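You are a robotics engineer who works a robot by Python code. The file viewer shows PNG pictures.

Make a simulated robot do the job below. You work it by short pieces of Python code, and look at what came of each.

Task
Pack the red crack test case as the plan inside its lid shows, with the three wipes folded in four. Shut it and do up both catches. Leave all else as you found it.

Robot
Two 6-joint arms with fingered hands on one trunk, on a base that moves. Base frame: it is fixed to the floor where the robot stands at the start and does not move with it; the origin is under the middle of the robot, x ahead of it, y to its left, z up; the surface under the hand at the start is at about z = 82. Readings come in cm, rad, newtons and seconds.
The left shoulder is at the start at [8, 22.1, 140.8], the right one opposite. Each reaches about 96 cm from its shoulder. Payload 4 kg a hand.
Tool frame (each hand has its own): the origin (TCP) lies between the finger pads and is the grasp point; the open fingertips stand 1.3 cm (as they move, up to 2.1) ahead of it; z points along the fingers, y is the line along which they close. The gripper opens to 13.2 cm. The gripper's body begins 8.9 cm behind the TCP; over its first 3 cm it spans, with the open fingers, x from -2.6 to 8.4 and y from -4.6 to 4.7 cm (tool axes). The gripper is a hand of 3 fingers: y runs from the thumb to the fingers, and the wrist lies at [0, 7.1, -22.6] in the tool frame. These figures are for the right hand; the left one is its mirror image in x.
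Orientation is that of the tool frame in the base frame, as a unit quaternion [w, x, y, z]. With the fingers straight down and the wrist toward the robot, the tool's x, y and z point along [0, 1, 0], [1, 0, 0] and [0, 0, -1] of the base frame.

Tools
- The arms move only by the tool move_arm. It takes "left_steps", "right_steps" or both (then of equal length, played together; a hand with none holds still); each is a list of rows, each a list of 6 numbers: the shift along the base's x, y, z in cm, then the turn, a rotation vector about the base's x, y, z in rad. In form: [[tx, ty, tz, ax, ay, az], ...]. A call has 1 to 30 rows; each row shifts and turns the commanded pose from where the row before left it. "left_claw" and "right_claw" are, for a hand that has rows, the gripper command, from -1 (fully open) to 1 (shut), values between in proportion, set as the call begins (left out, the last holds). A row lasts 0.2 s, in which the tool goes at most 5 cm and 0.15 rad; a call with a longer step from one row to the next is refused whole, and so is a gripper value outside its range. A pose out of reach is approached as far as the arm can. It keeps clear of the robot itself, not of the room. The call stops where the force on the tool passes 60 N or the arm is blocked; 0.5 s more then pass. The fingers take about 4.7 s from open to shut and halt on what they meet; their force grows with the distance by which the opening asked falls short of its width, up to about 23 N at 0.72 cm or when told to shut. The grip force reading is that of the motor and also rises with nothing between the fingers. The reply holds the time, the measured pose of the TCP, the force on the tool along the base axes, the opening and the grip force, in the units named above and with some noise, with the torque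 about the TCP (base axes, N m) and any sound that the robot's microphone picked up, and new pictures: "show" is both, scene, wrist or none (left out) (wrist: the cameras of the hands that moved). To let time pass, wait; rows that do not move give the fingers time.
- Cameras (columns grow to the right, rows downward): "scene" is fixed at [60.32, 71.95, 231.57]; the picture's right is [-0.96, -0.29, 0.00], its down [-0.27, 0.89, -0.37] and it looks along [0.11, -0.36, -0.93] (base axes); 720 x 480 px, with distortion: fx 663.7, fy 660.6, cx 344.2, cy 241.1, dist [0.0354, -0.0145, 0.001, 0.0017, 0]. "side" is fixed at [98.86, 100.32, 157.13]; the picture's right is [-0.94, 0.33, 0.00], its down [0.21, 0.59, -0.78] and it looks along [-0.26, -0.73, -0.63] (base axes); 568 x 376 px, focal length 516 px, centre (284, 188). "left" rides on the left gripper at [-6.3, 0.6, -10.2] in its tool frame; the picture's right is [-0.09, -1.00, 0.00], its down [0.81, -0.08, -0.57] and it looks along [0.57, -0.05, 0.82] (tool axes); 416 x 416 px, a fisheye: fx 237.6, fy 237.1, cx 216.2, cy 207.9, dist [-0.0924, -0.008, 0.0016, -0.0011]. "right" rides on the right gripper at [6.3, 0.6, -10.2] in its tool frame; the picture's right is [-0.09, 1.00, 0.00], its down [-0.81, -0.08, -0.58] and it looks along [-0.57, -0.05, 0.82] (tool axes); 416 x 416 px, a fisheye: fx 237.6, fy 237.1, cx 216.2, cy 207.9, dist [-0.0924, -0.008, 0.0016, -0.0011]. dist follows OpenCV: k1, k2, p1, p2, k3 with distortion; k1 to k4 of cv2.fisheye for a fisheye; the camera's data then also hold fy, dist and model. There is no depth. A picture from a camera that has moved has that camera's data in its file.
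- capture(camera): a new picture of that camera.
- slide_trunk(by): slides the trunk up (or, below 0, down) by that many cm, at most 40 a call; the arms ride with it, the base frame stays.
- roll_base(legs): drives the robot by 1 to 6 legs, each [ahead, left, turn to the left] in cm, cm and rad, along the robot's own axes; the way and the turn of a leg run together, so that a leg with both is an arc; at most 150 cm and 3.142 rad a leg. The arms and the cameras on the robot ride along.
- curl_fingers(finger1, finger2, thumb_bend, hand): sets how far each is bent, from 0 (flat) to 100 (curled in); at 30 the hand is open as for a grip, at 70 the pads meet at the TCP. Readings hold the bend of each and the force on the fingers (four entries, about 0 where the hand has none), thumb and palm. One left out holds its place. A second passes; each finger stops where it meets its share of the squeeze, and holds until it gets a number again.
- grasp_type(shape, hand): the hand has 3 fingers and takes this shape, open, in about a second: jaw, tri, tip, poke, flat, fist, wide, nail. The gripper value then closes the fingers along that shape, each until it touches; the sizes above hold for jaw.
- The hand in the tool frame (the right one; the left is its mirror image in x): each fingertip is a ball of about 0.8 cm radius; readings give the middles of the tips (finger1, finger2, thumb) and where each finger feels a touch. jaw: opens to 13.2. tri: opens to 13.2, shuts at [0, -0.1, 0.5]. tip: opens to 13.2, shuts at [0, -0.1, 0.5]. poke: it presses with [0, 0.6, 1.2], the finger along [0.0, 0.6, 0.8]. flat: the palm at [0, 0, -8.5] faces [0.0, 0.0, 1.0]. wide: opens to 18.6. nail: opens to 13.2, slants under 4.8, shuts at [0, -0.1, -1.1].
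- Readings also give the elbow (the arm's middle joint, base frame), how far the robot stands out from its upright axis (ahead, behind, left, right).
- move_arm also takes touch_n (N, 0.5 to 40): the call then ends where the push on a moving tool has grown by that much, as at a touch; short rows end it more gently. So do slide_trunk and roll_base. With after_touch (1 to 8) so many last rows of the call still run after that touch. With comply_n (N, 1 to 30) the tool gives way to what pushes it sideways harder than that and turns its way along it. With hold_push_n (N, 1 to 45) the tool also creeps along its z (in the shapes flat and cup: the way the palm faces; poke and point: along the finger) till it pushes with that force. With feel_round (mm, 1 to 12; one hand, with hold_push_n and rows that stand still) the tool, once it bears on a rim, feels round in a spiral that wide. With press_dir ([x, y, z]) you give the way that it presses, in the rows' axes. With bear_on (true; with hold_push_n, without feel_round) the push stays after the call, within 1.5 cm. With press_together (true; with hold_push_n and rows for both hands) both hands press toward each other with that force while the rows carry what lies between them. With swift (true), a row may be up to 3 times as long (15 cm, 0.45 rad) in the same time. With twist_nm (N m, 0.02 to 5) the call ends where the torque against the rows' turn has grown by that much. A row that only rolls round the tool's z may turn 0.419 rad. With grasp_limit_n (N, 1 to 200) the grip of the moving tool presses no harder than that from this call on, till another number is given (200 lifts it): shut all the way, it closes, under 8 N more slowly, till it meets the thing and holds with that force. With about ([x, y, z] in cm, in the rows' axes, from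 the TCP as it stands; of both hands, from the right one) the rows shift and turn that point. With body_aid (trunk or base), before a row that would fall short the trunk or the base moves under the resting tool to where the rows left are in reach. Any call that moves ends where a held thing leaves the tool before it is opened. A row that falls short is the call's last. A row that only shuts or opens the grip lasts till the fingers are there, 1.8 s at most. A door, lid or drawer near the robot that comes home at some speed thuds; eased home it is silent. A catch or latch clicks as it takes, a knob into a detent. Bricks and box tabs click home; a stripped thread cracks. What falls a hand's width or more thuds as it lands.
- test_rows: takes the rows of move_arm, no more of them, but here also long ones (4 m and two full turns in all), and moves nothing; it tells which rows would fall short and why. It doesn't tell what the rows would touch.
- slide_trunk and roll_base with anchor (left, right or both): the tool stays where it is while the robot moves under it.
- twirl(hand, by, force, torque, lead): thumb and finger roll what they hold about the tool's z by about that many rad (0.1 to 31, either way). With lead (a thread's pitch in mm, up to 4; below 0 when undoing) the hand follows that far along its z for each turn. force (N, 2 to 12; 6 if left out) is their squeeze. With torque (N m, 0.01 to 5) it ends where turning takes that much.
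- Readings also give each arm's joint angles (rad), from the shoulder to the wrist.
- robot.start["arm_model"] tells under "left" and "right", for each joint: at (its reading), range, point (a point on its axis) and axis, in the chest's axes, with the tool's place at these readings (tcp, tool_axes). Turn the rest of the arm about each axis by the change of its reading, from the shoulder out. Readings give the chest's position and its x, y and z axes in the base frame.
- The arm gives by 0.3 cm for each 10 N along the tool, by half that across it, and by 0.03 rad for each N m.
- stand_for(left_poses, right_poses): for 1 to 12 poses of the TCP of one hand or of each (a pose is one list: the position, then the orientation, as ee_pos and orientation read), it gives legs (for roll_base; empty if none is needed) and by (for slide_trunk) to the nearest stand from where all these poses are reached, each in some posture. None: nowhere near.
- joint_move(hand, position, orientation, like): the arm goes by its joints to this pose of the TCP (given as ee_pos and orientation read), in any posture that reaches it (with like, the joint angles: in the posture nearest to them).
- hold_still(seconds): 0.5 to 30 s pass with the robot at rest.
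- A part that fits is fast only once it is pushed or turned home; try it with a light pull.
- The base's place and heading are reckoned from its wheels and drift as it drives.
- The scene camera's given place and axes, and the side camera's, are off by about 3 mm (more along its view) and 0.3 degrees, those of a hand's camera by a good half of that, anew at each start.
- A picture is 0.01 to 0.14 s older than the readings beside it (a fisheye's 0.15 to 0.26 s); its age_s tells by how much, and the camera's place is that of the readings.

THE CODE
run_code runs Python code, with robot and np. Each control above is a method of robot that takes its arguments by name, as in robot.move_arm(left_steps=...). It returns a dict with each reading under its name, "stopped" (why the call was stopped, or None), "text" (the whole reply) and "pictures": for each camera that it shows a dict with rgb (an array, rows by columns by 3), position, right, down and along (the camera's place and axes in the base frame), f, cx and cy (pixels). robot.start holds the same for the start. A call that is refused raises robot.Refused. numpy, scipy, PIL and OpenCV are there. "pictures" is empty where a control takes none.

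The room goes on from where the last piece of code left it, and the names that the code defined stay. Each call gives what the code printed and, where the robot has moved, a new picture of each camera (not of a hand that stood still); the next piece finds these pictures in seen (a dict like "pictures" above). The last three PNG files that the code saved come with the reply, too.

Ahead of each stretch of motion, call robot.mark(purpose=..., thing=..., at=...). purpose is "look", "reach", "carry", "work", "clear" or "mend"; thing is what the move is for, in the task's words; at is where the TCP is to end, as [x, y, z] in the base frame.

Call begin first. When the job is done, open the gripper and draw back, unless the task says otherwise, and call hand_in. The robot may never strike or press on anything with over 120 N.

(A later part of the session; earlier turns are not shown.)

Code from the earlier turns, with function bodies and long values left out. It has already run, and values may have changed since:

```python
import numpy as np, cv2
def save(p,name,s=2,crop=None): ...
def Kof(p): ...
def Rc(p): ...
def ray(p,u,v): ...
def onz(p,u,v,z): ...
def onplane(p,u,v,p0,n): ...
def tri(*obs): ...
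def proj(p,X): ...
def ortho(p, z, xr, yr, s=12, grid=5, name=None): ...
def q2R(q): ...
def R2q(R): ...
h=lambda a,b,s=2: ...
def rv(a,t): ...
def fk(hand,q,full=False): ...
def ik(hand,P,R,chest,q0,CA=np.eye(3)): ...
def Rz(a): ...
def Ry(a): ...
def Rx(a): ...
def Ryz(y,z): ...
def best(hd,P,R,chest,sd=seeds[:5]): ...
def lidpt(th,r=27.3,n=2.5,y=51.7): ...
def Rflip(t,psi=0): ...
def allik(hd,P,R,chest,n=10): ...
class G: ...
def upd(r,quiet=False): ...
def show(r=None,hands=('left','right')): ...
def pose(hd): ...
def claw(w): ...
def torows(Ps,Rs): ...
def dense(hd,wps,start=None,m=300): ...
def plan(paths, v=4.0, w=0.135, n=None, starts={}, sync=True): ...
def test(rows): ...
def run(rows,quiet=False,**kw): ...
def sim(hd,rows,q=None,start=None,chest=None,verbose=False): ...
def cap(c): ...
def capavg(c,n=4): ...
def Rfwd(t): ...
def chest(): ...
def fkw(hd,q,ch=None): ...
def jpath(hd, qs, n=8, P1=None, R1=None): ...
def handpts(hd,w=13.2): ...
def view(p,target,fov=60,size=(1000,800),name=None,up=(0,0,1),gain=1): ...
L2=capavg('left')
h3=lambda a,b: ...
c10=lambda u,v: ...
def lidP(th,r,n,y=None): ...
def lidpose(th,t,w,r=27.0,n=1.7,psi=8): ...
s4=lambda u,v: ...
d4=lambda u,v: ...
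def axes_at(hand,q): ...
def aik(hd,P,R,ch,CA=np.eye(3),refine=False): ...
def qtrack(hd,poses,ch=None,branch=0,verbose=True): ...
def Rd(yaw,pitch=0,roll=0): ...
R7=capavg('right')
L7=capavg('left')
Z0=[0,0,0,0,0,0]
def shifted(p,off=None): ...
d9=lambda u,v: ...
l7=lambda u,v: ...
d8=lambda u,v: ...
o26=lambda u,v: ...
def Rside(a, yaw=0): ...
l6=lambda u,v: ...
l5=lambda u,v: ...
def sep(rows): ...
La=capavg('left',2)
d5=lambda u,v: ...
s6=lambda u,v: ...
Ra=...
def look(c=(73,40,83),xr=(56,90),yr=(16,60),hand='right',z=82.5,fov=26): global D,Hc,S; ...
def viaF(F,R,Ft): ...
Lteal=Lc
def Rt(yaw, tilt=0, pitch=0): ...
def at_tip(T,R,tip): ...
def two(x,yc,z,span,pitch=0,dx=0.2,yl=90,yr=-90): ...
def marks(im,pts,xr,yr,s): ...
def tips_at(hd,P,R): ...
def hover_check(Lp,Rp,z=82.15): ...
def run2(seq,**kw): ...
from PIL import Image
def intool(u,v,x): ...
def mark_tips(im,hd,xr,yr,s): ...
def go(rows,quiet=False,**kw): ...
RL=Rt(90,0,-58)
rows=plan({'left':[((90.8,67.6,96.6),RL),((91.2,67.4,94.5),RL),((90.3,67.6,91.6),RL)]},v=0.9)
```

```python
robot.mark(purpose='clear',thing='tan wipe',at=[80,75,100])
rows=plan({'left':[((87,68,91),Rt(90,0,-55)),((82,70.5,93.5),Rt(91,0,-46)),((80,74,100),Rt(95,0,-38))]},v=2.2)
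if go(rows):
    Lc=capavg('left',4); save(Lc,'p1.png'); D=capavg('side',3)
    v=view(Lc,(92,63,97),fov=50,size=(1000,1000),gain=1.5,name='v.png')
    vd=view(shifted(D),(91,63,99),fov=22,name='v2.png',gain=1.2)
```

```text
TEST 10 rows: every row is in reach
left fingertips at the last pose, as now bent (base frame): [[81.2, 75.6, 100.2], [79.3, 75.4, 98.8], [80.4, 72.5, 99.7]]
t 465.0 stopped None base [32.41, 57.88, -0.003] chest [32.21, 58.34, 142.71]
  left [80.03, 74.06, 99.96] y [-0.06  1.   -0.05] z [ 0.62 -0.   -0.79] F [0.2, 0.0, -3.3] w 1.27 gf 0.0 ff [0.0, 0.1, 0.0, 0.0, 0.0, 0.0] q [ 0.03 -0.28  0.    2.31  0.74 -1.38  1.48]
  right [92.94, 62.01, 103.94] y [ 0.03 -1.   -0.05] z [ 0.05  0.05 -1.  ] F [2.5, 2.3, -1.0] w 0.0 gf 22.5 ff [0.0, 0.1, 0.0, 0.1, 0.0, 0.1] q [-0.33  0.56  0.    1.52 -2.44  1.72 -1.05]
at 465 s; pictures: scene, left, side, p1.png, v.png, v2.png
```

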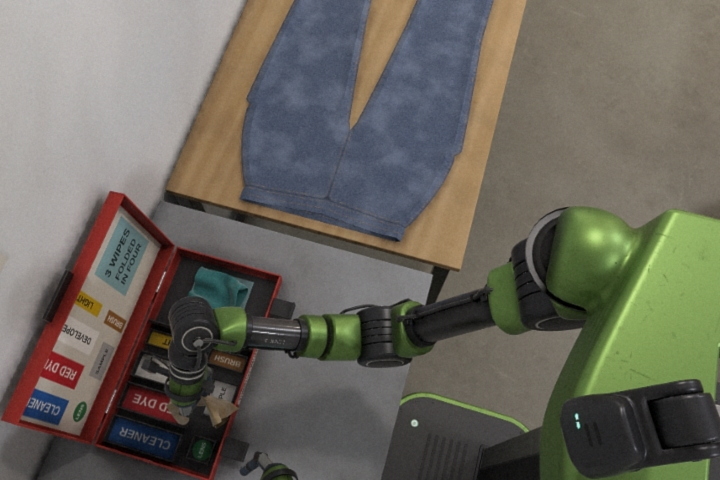

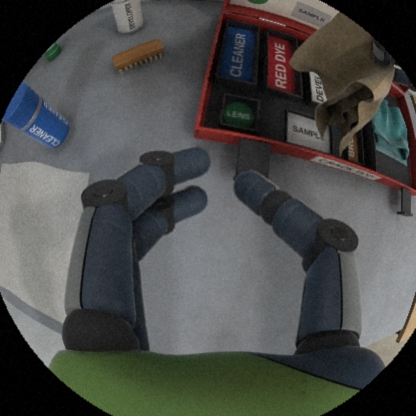

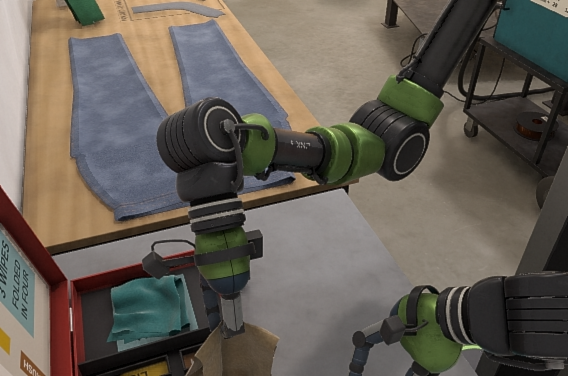

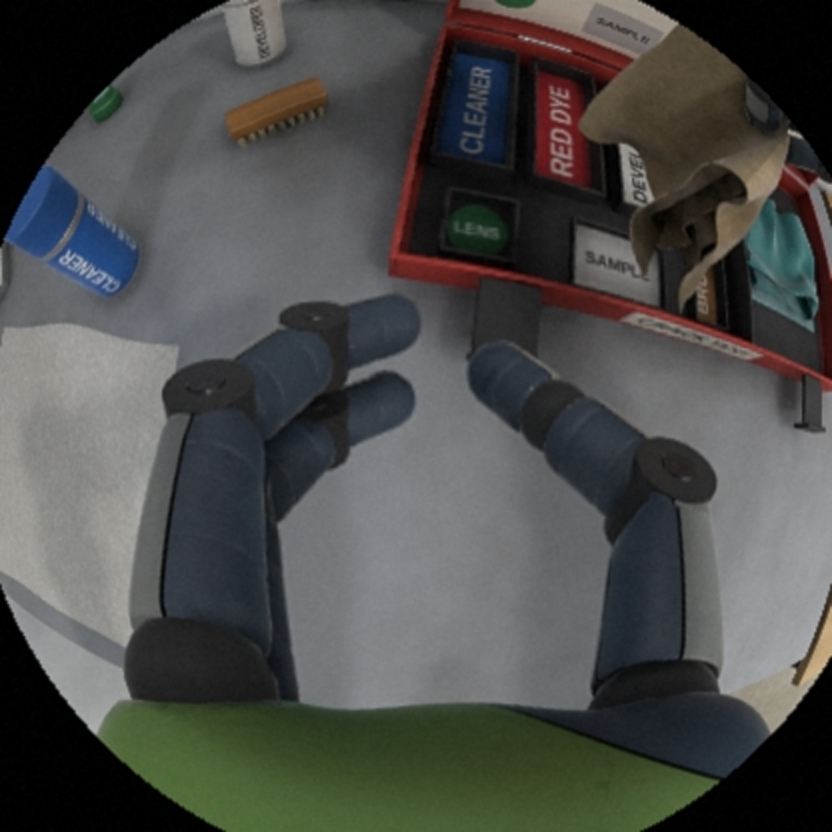

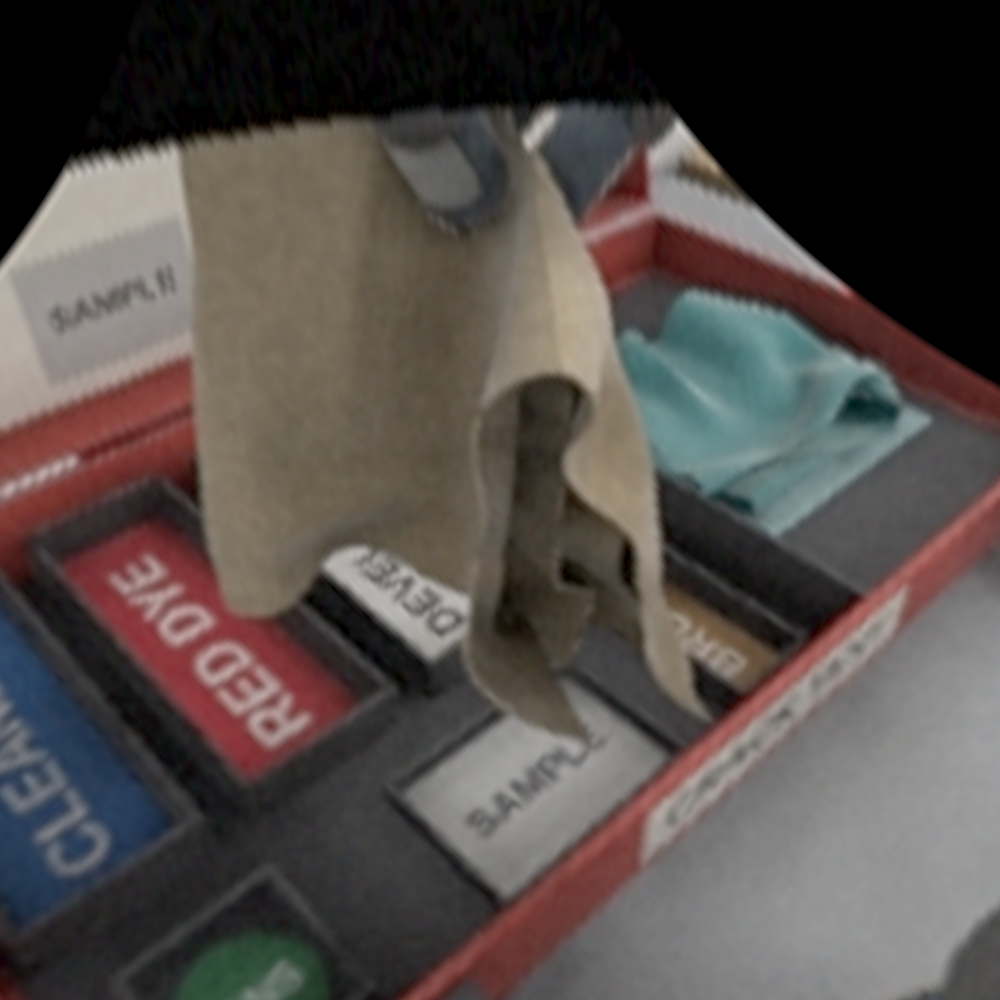

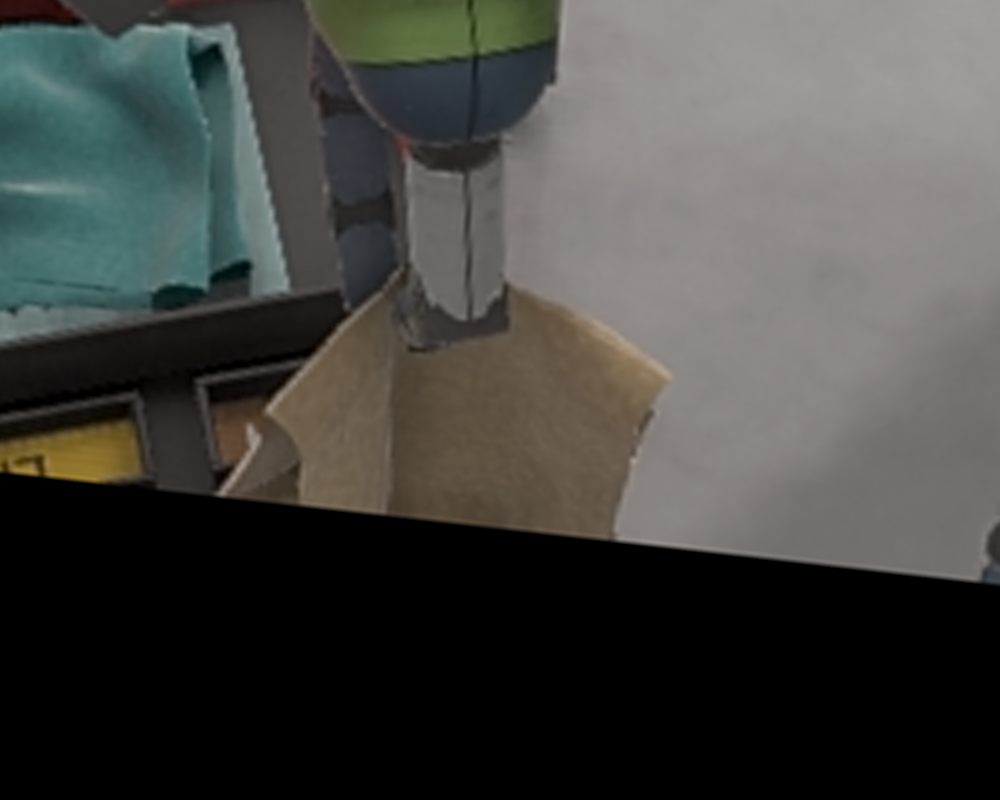

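```python
robot.mark(purpose='carry',thing='tan wipe',at=[102.5,34.9,87.4])
rows=plan({'right':[((99,58,105.3),Rt(-90,16,-5)),((102.5,53.5,106),Rt(-90,25,-6))]},v=2.6)
if go(rows,True):
    r=upd(robot.slide_trunk(by=-8),True)
    rows=plan({'right':[((102.5,48.5,95.6),Rt(-90,28,-5)),((102.5,43,92.8),Rt(-90,30,-4)),((102.5,38.3,89.8),Rt(-90,28,-3)),((102.5,34.9,87.5),Rt(-90,25,-3))]},v=1.5)
    go(rows)
Rc_=capavg('right',2); D=capavg('side',3); S=capavg('scene',3); Lc=capavg('left',3)
view(Lc,(102,40,85),fov=36,name='p1.png',gain=1.4); view(shifted(D),(102,40,85),fov=22,name='v.png',gain=1.3); ortho(shifted(S),84.5,(86,118),(24,56),s=25,grid=2,name='o.png');
```

```text
TEST 7 rows: every row is in reach
right fingertips at the last pose, as now bent (base frame): [[103.7, 53.3, 105.6], [101.4, 53.1, 105.2], [102.5, 54.3, 106.1]]
TEST 16 rows: every row is in reach
right fingertips at the last pose, as now bent (base frame): [[103.7, 34.8, 86.9], [101.3, 34.6, 86.7], [102.5, 35.8, 87.5]]
t 472.7 stopped None base [32.41, 57.88, -0.003] chest [32.22, 58.21, 134.7]
  left [80.02, 73.95, 92.02] y [-0.06  1.   -0.05] z [ 0.62 -0.   -0.79] F [0.4, 0.3, -2.6] w 1.27 gf 0.1 ff [0.0, 0.0, 0.1, 0.0, 0.0, 0.0] q [ 0.03 -0.28  0.    2.32  0.73 -1.38  1.48]
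  right [102.47, 34.83, 87.45] y [ 0.03 -0.91 -0.42] z [ 0.05  0.42 -0.91] F [2.0, 3.4, -0.1] w 0.0 gf 22.4 ff [0.0, 0.0, 0.0, 0.0, 0.1, 0.0] q [ 0.27  0.83  0.    0.65 -2.04  1.76 -1.83]
at 473 s; pictures: scene, right, left, side, p1.png, v.png, o.png
```

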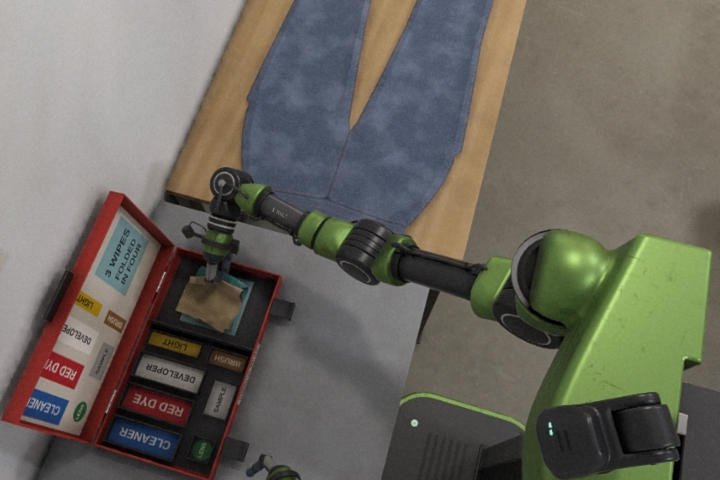

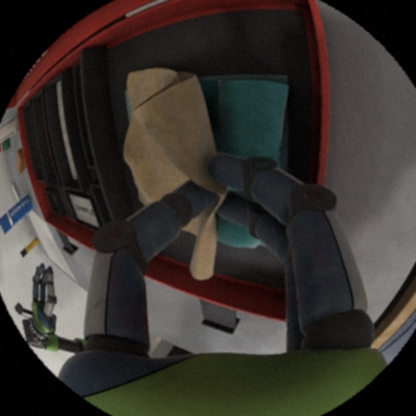

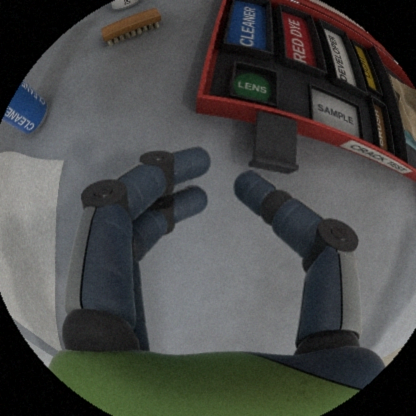

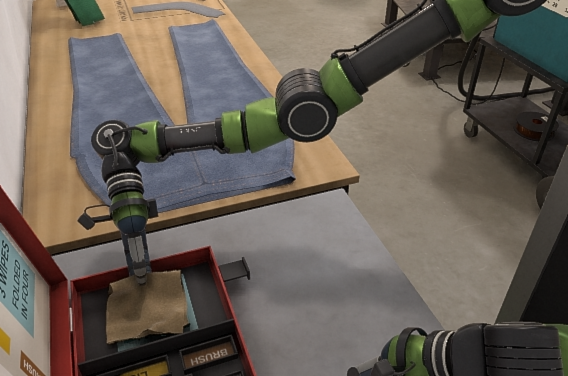

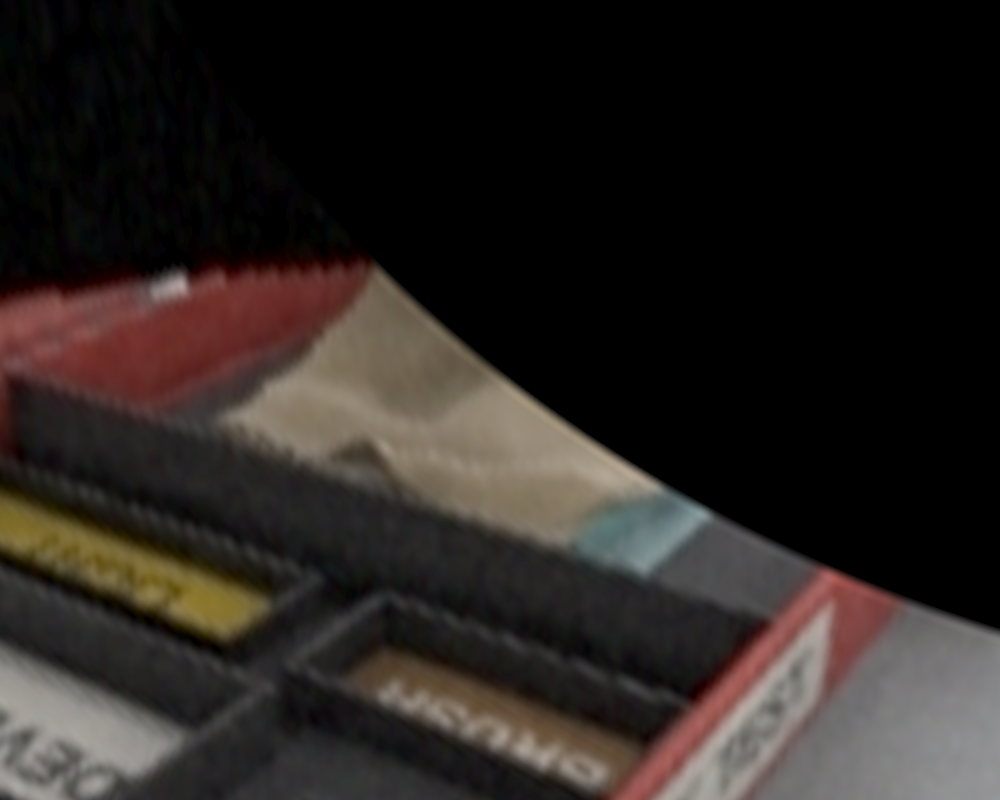

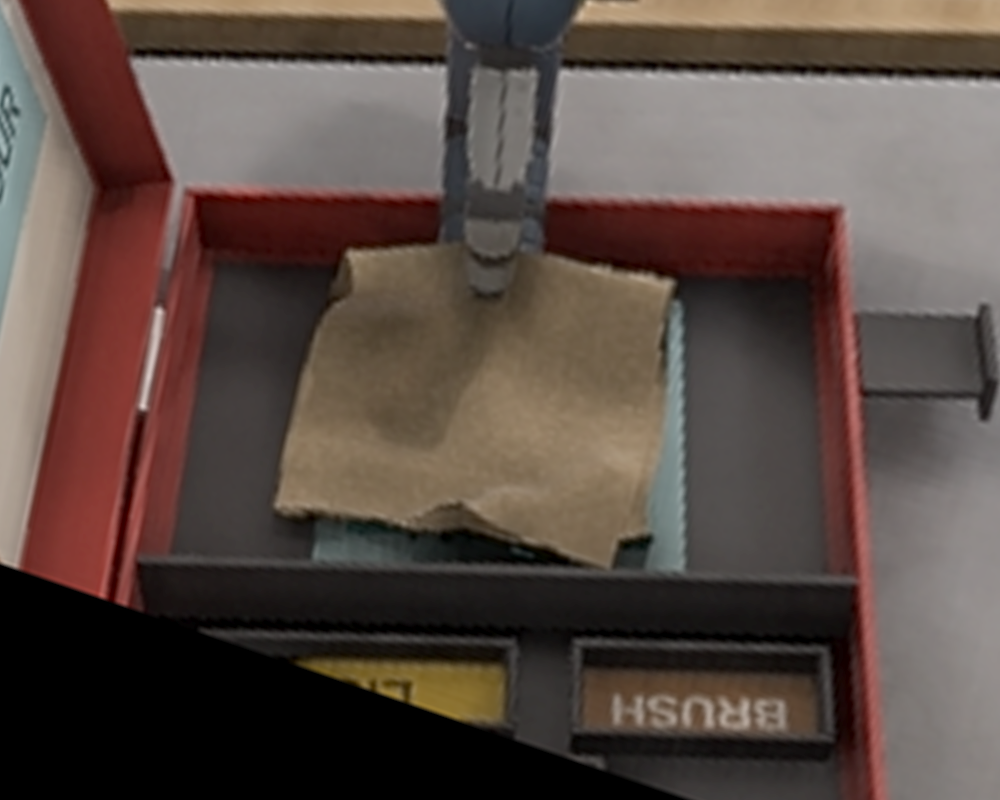

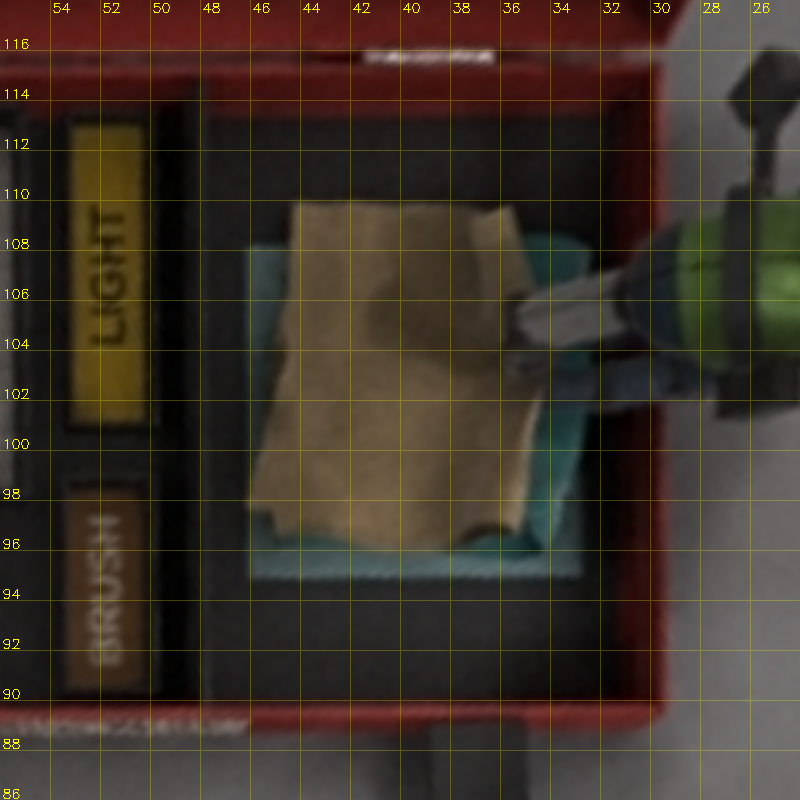

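```python
robot.mark(purpose='clear',thing='tan wipe',at=[101,33,93])
r=upd(robot.move_arm(right_steps=[[0,-0.2,0.08,0,0,0]]*4,right_claw=claw(2.4)),True)
rows=plan({'right':[((102.4,32.6,89.2),Rt(-90,22,-3)),((101,33,93.5),Rt(-90,10,-6))]},v=2)
run(rows)
Rc_=capavg('right',3); D=capavg('side',4); S=capavg('scene',4)
vd=view(shifted(D),(102,40,85),fov=20,gain=1.3,name='v.png')
Image.fromarray(np.hstack([ortho(shifted(S),85,(86,118),(24,56),s=25,grid=2),ortho(Rc_,85,(86,118),(24,56),s=25,grid=2)])).save('o.png')
ortho(shifted(D),85,(86,118),(24,56),s=25,grid=2,name='o2.png');
```

```text
t 476.2 stopped None base [32.41, 57.88, -0.003] chest [32.21, 58.21, 134.7]
  left [80.01, 73.94, 91.95] y [-0.06  1.   -0.05] z [ 0.62 -0.   -0.79] F [0.7, 0.0, -3.2] w 1.27 gf 0.1 ff [0.1, 0.0, 0.1, 0.0, 0.1, 0.0] q [ 0.03 -0.28  0.    2.31  0.73 -1.38  1.48]
  right [101.03, 33.01, 93.54] y [ 0.02 -0.98 -0.18] z [ 0.1   0.18 -0.98] F [2.3, 2.1, -0.7] w 2.39 gf 0.1 ff [0.1, 0.0, 0.0, 0.1, 0.0, 0.1] q [ 0.23  0.68  0.    1.19 -2.22  1.87 -1.56]
at 476 s; pictures: scene, right, side, v.png, o.png, o2.png
```

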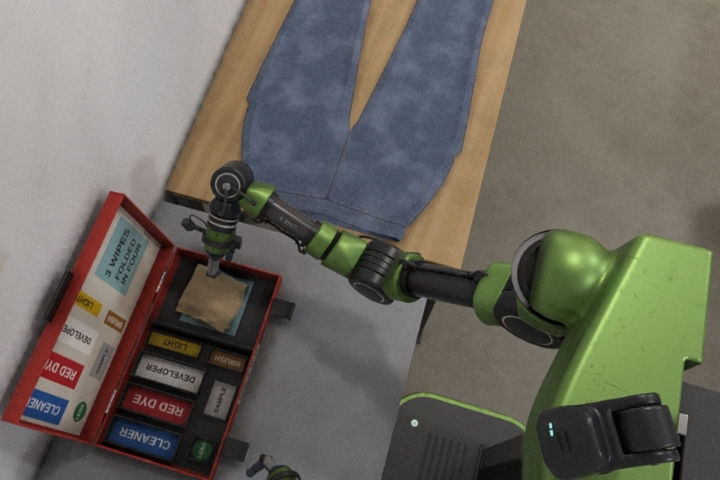

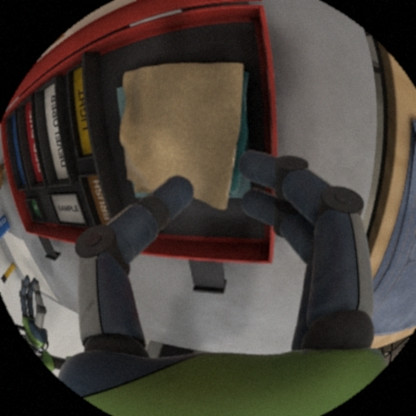

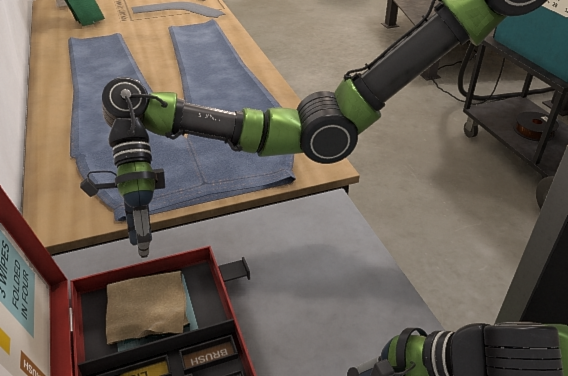

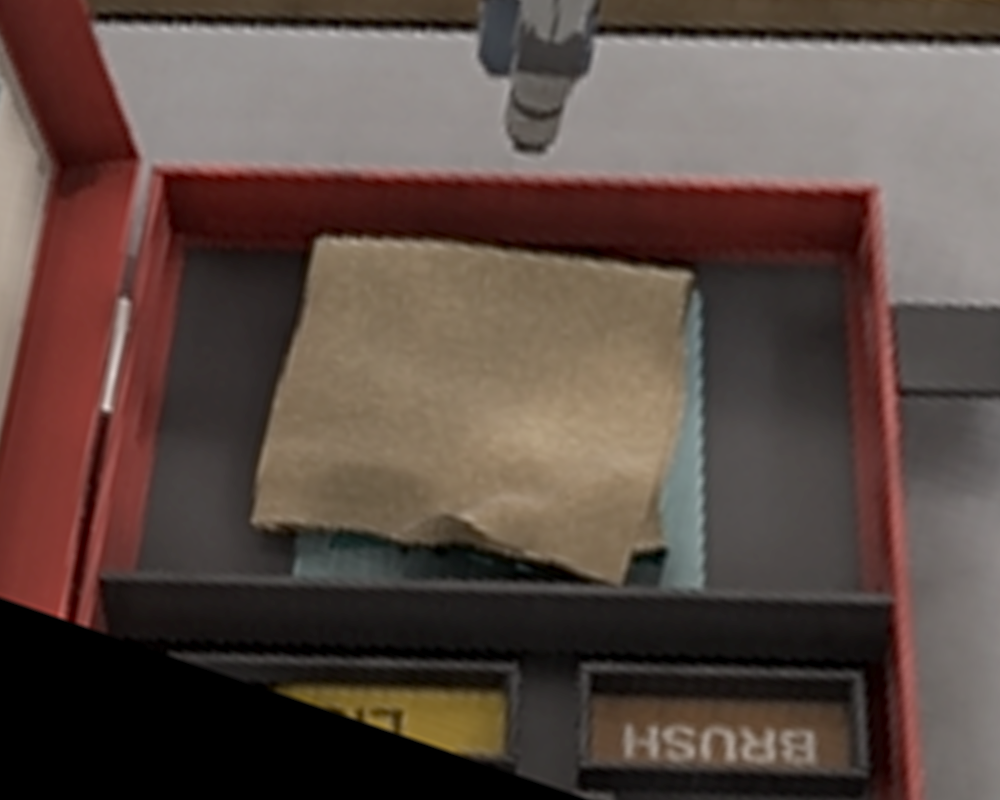

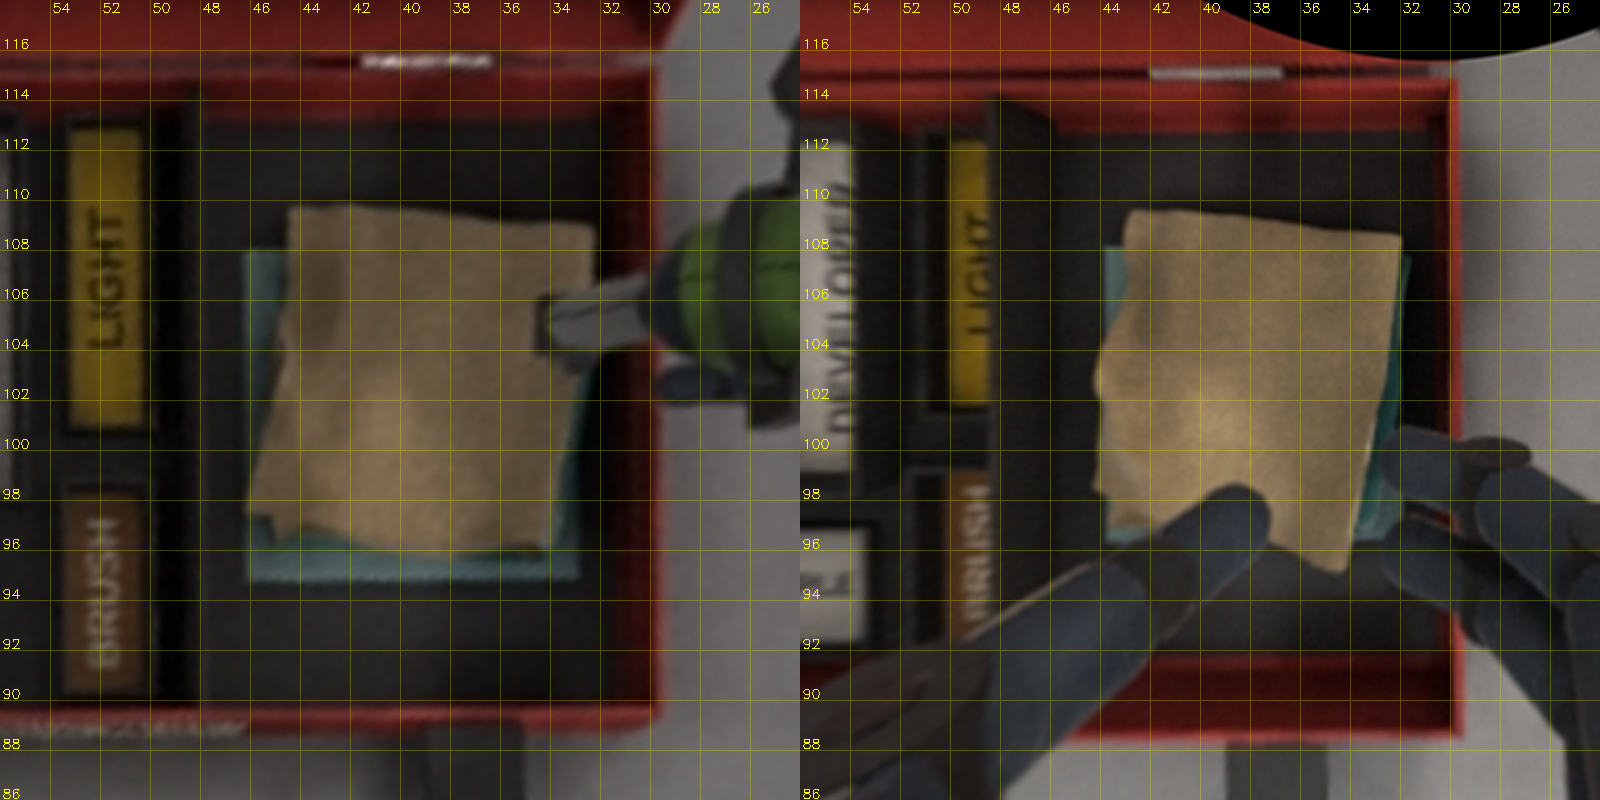

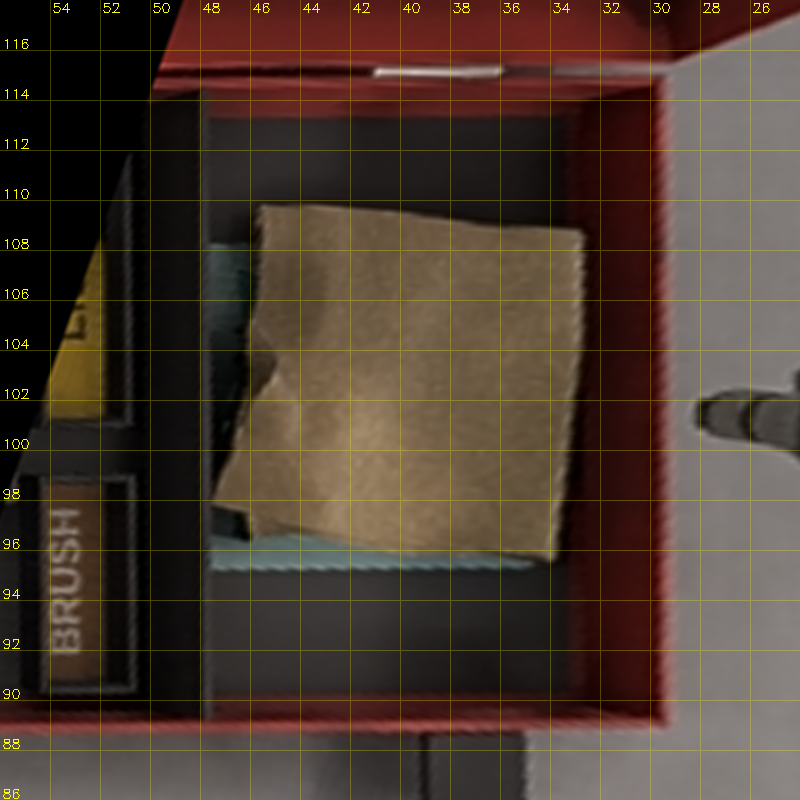

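```python
print(G.last['stands out'],G.last['trunk travel left (down, up)'])
Lc=capavg('left',4); L8=Lc; R8=Rc_; S8=S; D8=D
ims=[]
for nm in ['L1','L2','L7','R2','R4','R5','R6','R7']:
    p=globals()[nm]; print(nm,np.round(p['position'],1),np.round(p['along'],2))
    im=p['rgb'].copy(); cv2.putText(im,nm,(5,25),0,.8,(255,255,0),2); ims.append(im)
Image.fromarray(np.vstack([np.hstack(ims[:4]),np.hstack(ims[4:])])).save('all.png')
save(L8,'p1.png'); save(R8,'p2.png')
```

```text
[77.0, 29.0, 29.0, 42.0] [-60.0, 24.0]
L1 [ 43.1  19.7 109.3] [ 0.71  0.57 -0.42]
L2 [ 75.   78.  109.3] [ 0.71  0.57 -0.42]
L7 [ 74.9  78.  117.2] [ 0.71  0.57 -0.42]
Traceback (most recent call last):
  File "code168", line 5, in <module>
    p=globals()[nm]; print(nm,np.round(p['position'],1),np.round(p['along'],2))
                                       ~^^^^^^^^^^^^
IndexError: only integers, slices (`:`), ellipsis (`...`), numpy.newaxis (`None`) and integer or boolean arrays are valid indices
at 476 s; pictures: none, as the robot has not moved
```

```python
names=[k for k,val in globals().items() if isinstance(val,dict) and 'rgb' in val and val.get('model')=='fisheye']
print(names)
ims=[]
for nm in names:
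    p=globals()[nm]; print(nm,np.round(p['position'],1),np.round(p['along'],2))
    im=p['rgb'].copy(); cv2.putText(im,nm,(5,25),0,.8,(255,255,0),2); ims.append(im)
while len(ims)%4: ims.append(np.zeros_like(ims[0]))
Image.fromarray(np.vstack([np.hstack(ims[i:i+4]) for i in range(0,len(ims),4)])).save('all.png')
```

```text
['L', 'L1', 'R1', 'L2', 'R4', 'R5', 'R6', 'R7', 'L7', 'R8', 'L8', 'Ra', 'La', 'Ra2', 'Lc', 'Rc_', 'Hc', 'Lteal']
L [ 68.6  15.9 104. ] [ 0.35  0.57 -0.74]
L1 [ 43.1  19.7 109.3] [ 0.71  0.57 -0.42]
R1 [ 38.8  -8.2 102.2] [ 0.8   0.45 -0.4 ]
L2 [ 75.   78.  109.3] [ 0.71  0.57 -0.42]
R4 [101.7  48.5 122. ] [ 0.53  0.45 -0.72]
R5 [114.3  48.4 123.4] [ 0.43  0.45 -0.78]
R6 [ 80.   43.1 120.4] [ 0.65  0.38 -0.65]
R7 [ 80.   43.1 128.4] [ 0.65  0.38 -0.65]
L7 [ 74.9  78.  117.2] [ 0.71  0.57 -0.42]
R8 [106.3  30.6 104.2] [-0.49  0.2  -0.85]
L8 [ 78.7  75.1 103.8] [ 0.06 -0.1  -0.99]
Ra [108.2  41.4 120. ] [-0.54  0.06 -0.84]
La [ 74.4  60.3 105.6] [-0.49 -0.2  -0.85]
Ra2 [71.5 23.  98.2] [-0.03  0.98  0.17]
Lc [ 78.7  75.1 103.8] [ 0.06 -0.1  -0.99]
Rc_ [106.3  30.6 104.2] [-0.49  0.2  -0.85]
Hc [80.7 33.6 96.1] [-0.57  0.3  -0.77]
Lteal [ 83.3  77.8 103.7] [-0.49 -0.15 -0.86]
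at 476 s; pictures: none, as the robot has not moved
```

View /tmp/all.png

```text
The path /tmp/all.png does not exist. Please provide a valid path.
```

```python
import os; print(os.getcwd())
Image.open('all.png').save('all2.png')
v2=view(L2,(98,105,86),fov=85,size=(1400,900),gain=1.3,name='v.png'); v7=view(L7,(98,105,86),fov=85,size=(1400,900),gain=1.3,name='v2.png')
```

```text
/workdir/runs/start0
at 476 s; pictures: v.png, v2.png
```

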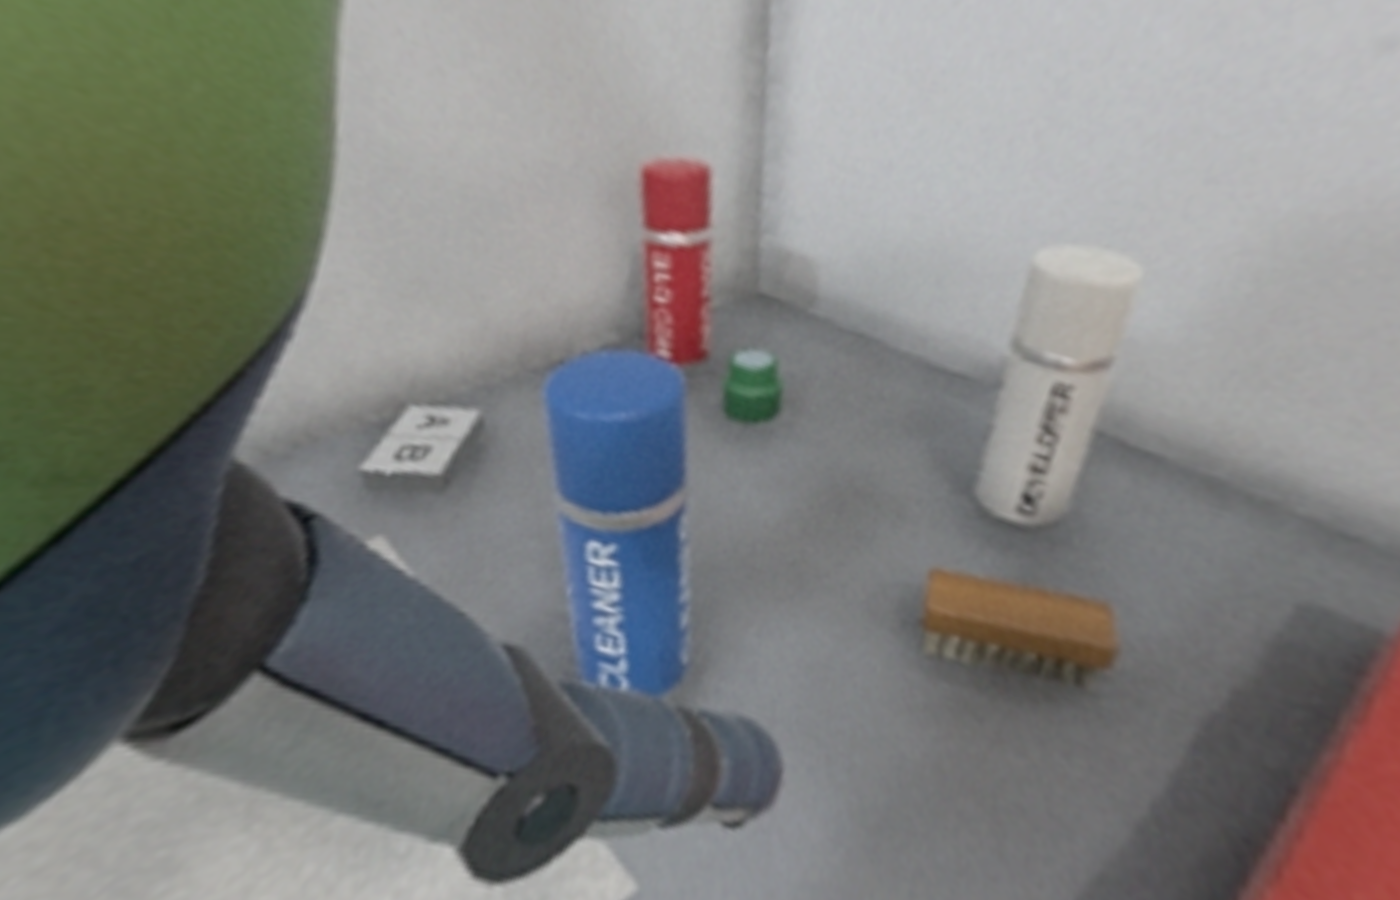

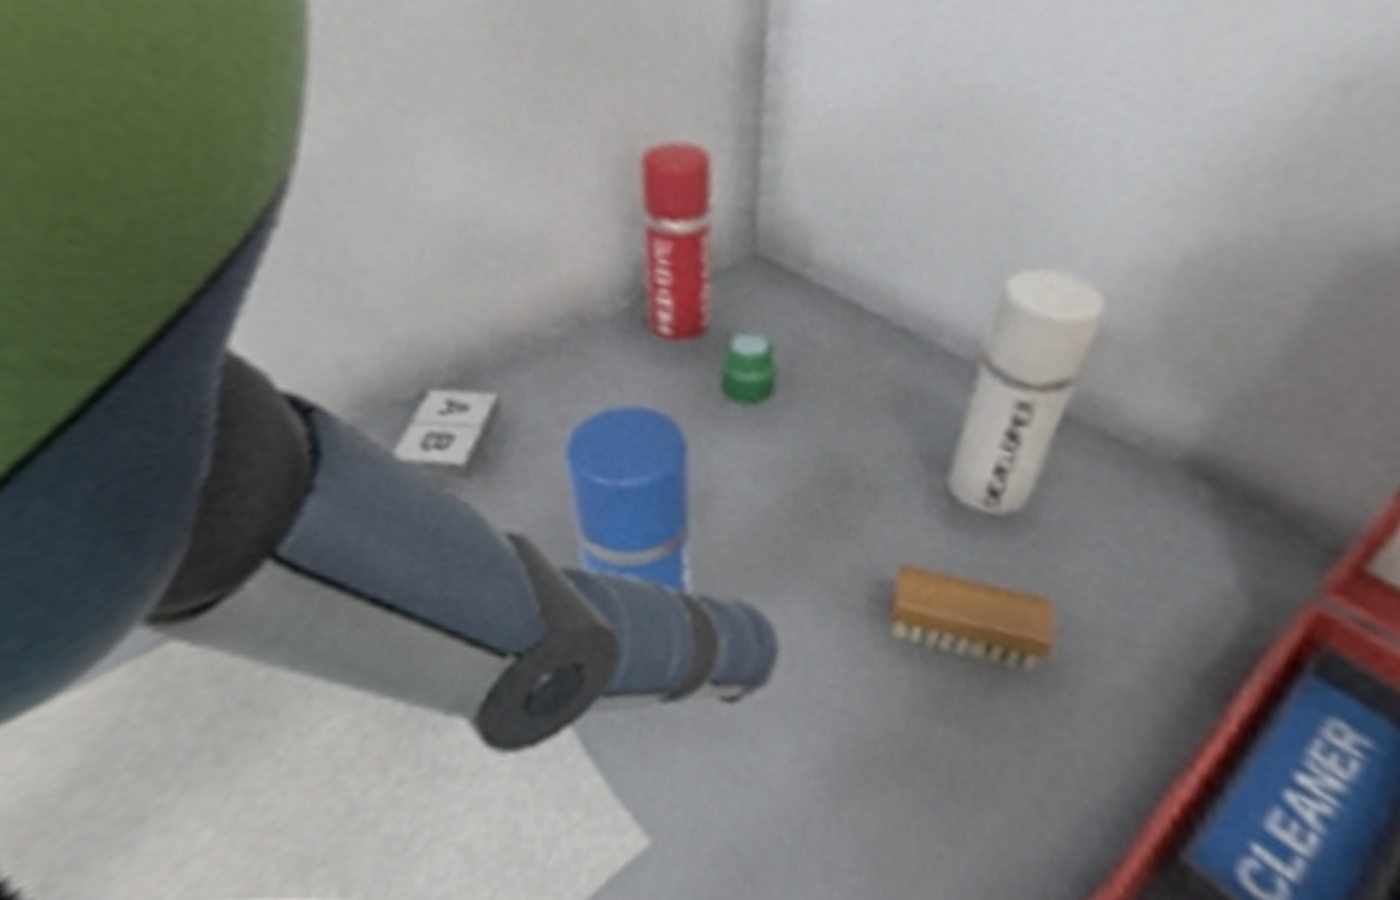

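```python
def can(v,top,wpx,base_near):
    # top centre pixel, width in px at the top, nearest bottom rim pixel
    o,d=ray(v,*top); b=onz(v,*base_near,82.0); h=d[:2]/np.linalg.norm(d[:2])
    r=2.25
    for i in range(5):
        c=b[:2]+h*r; t=((c-o[:2])@h)/(d[:2]@h); X=o+d*t
        o1,d1=ray(v,top[0]-wpx/2,top[1]); o2,d2=ray(v,top[0]+wpx/2,top[1]); r=np.arccos(d1@d2)*t/2
    return c.round(2),X.round(2),round(2*r,2)
print('cleaner',can(v2,(616,388),140,(636,697)),tri((v2,616,388),(v7,628,446)))
print('dev',can(v2,(1087,267),112,(1020,528)),can(v7,(1054,294),100,(985,514)),tri((v2,1087,267),(v7,1054,294)))
print('red',can(v2,(676,168),68,(679,364)),can(v7,(676,155),66,(679,340)),tri((v2,676,168),(v7,676,155)))
print('lens',can(v2,(754,359),52,(751,421)),can(v7,(750,345),48,(747,403)),tri((v2,754,359),(v7,750,345)))
for nm,a,b in (('s1',(411,405),(430,390)),('s2',(482,410),(498,394)),('s3',(444,474),(466,464)),('s4',(360,468),(394,459)),('b1',(933,571),(903,567)),('b2',(1110,604),(1052,601)),('b3',(1116,636),(1052,632))):
    print(nm,tri((v2,*a),(v7,*b)))
Image.fromarray(np.vstack([np.hstack([globals()[n]['rgb'] for n in row]) for row in (('Ra','La','Lteal','L8'),('R8','R4','R6','R7'))])).save('all3.png')
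view(L8,(98,92,84),fov=70,size=(1200,900),gain=1.4,name='v.png',up=(1,0,0));
```

```text
cleaner (array([88.49, 98.6 ]), array([88.53, 98.58, 95.94]), np.float64(5.05)) (array([88.5 , 98.55, 95.96]), [0.01, 0.01])
dev (array([112.76,  92.78]), array([112.61,  93.15,  96.35]), np.float64(4.88)) (array([113.04,  92.87]), array([112.89,  93.23,  96.5 ]), np.float64(4.88)) (array([114.08,  93.73,  95.85]), [0.01, 0.01])
red (array([110.17, 121.97]), array([110.19, 121.96,  96.27]), np.float64(4.82)) (array([110.17, 122.09]), array([110.23, 122.05,  96.48]), np.float64(4.84)) (array([111.28, 123.35,  95.86]), [0.01, 0.01])
lens (array([108.24, 111.4 ]), array([108.26, 111.38,  85.87]), np.float64(3.54)) (array([108.35, 111.49]), array([108.36, 111.49,  86.02]), np.float64(3.51)) (array([109.29, 112.42,  85.14]), [0.0, 0.0])
s1 (array([ 89.47, 126.05,  82.81]), [0.09, 0.09])
s2 (array([ 93.19, 122.74,  82.5 ]), [0.01, 0.01])
s3 (array([ 87.71, 117.09,  82.56]), [0.1, 0.1])
s4 (array([ 83.94, 119.93,  83.23]), [0.03, 0.03])
b1 (array([101.68,  91.8 ,  84.  ]), [0.03, 0.03])
b2 (array([105.49,  85.03,  84.43]), [0.05, 0.05])
b3 (array([103.5 ,  83.91,  84.67]), [0.03, 0.03])
at 476 s; pictures: all3.png, v.png
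```

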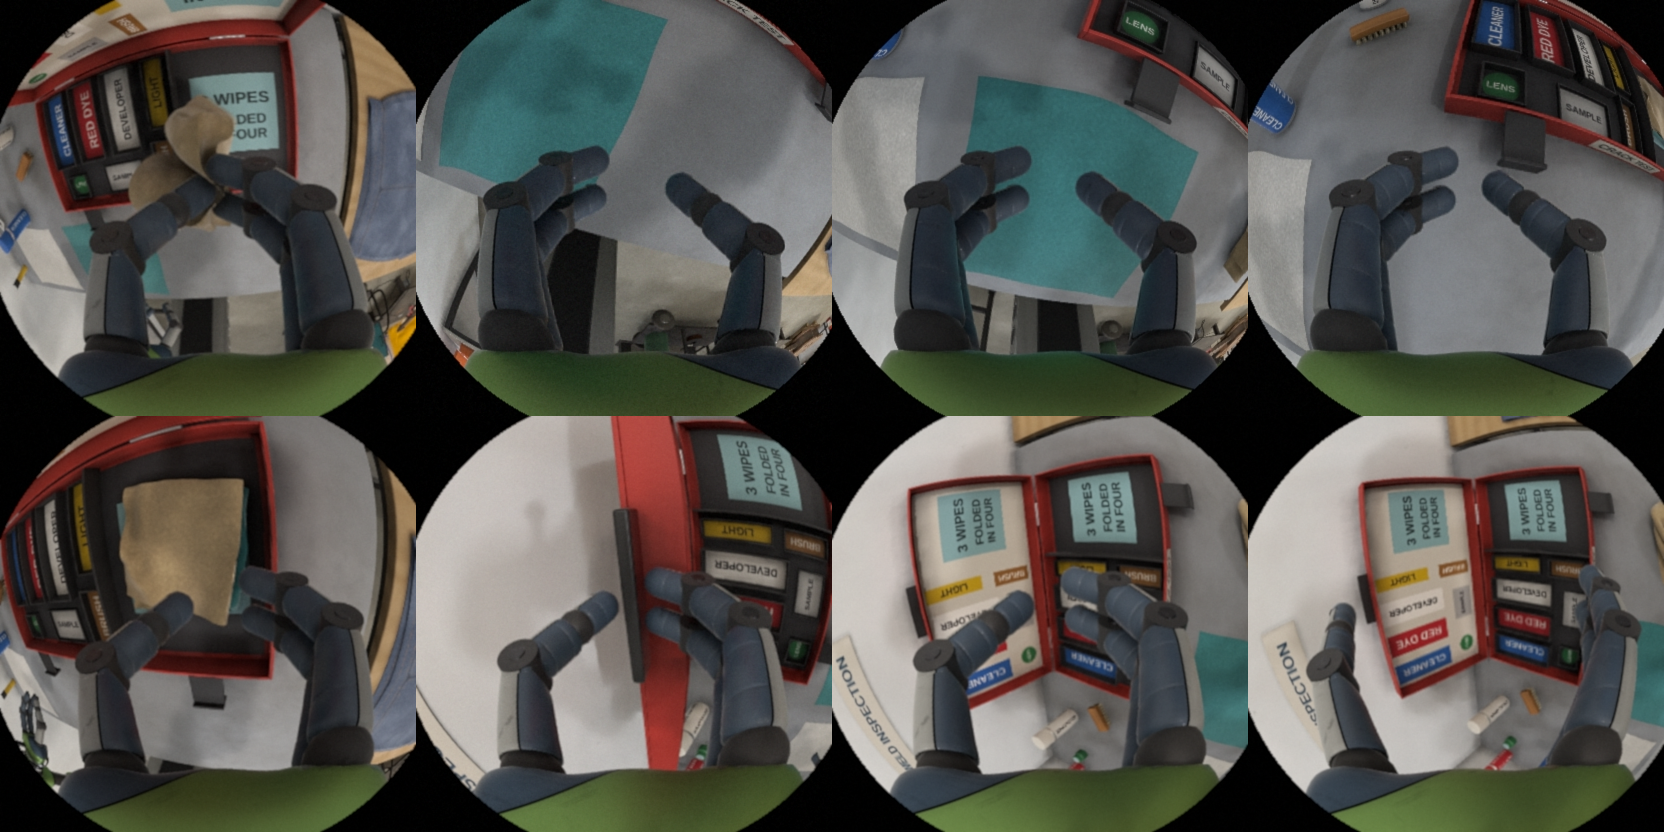

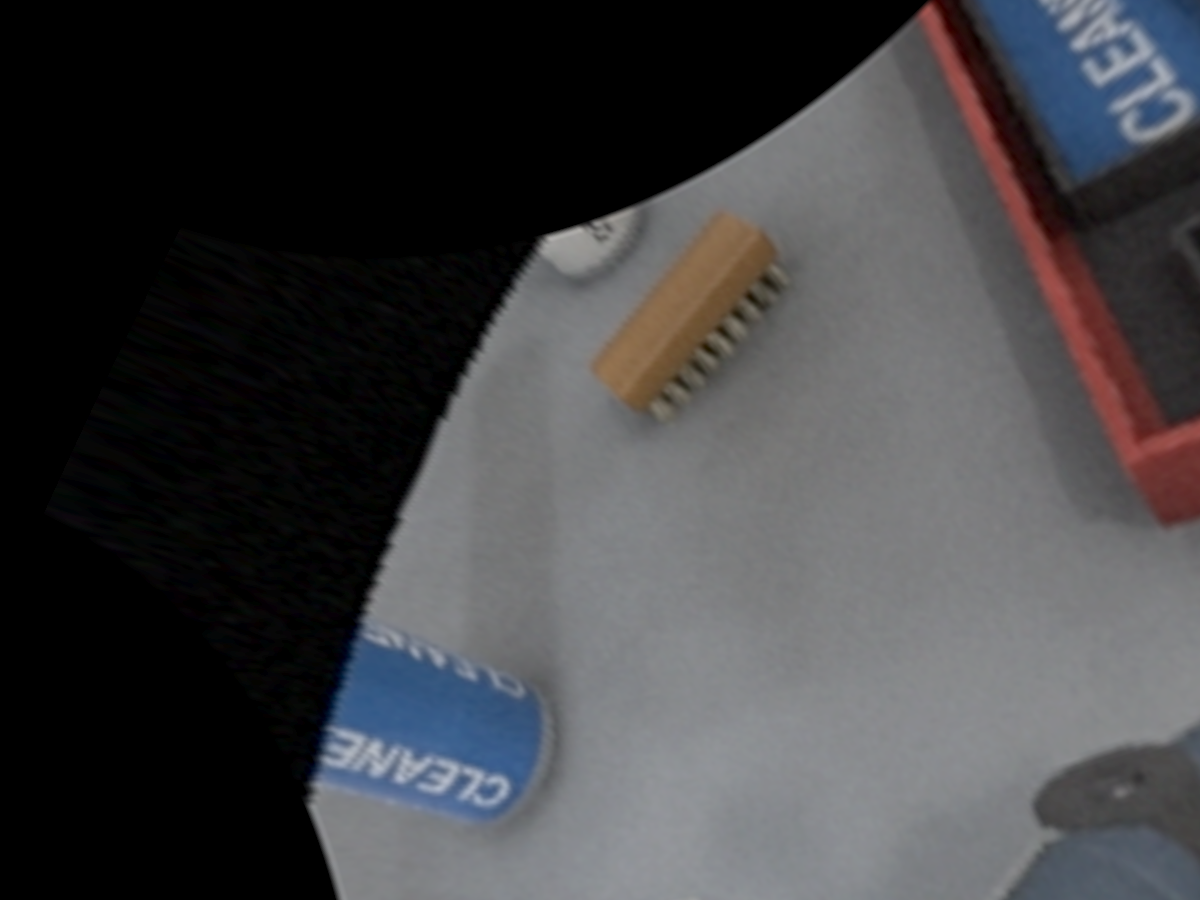

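```python
a=view(La,(30,58,72),fov=50,size=(800,700),gain=1.8); b=view(Lteal,(30,58,72),fov=50,size=(800,700),gain=1.8)
Image.fromarray(np.hstack([a['rgb'],b['rgb']])).save('v.png'); va,vb=a,b
ims=[ortho(p,83.9,(87,117),(46,79),s=25,grid=2) for p in (Ra,R7)]
im=np.hstack(ims); Image.fromarray((255*(im/255.)**(1/1.6)).astype(np.uint8)).save('o.png')
ims=[ortho(p,83.9,(87,117),(46,79),s=25,grid=2) for p in (shifted(S8),L8)]
im=np.hstack(ims); Image.fromarray((255*(im/255.)**(1/1.8)).astype(np.uint8)).save('o2.png')
```

```text
at 476 s; pictures: v.png, o.png, o2.png
```

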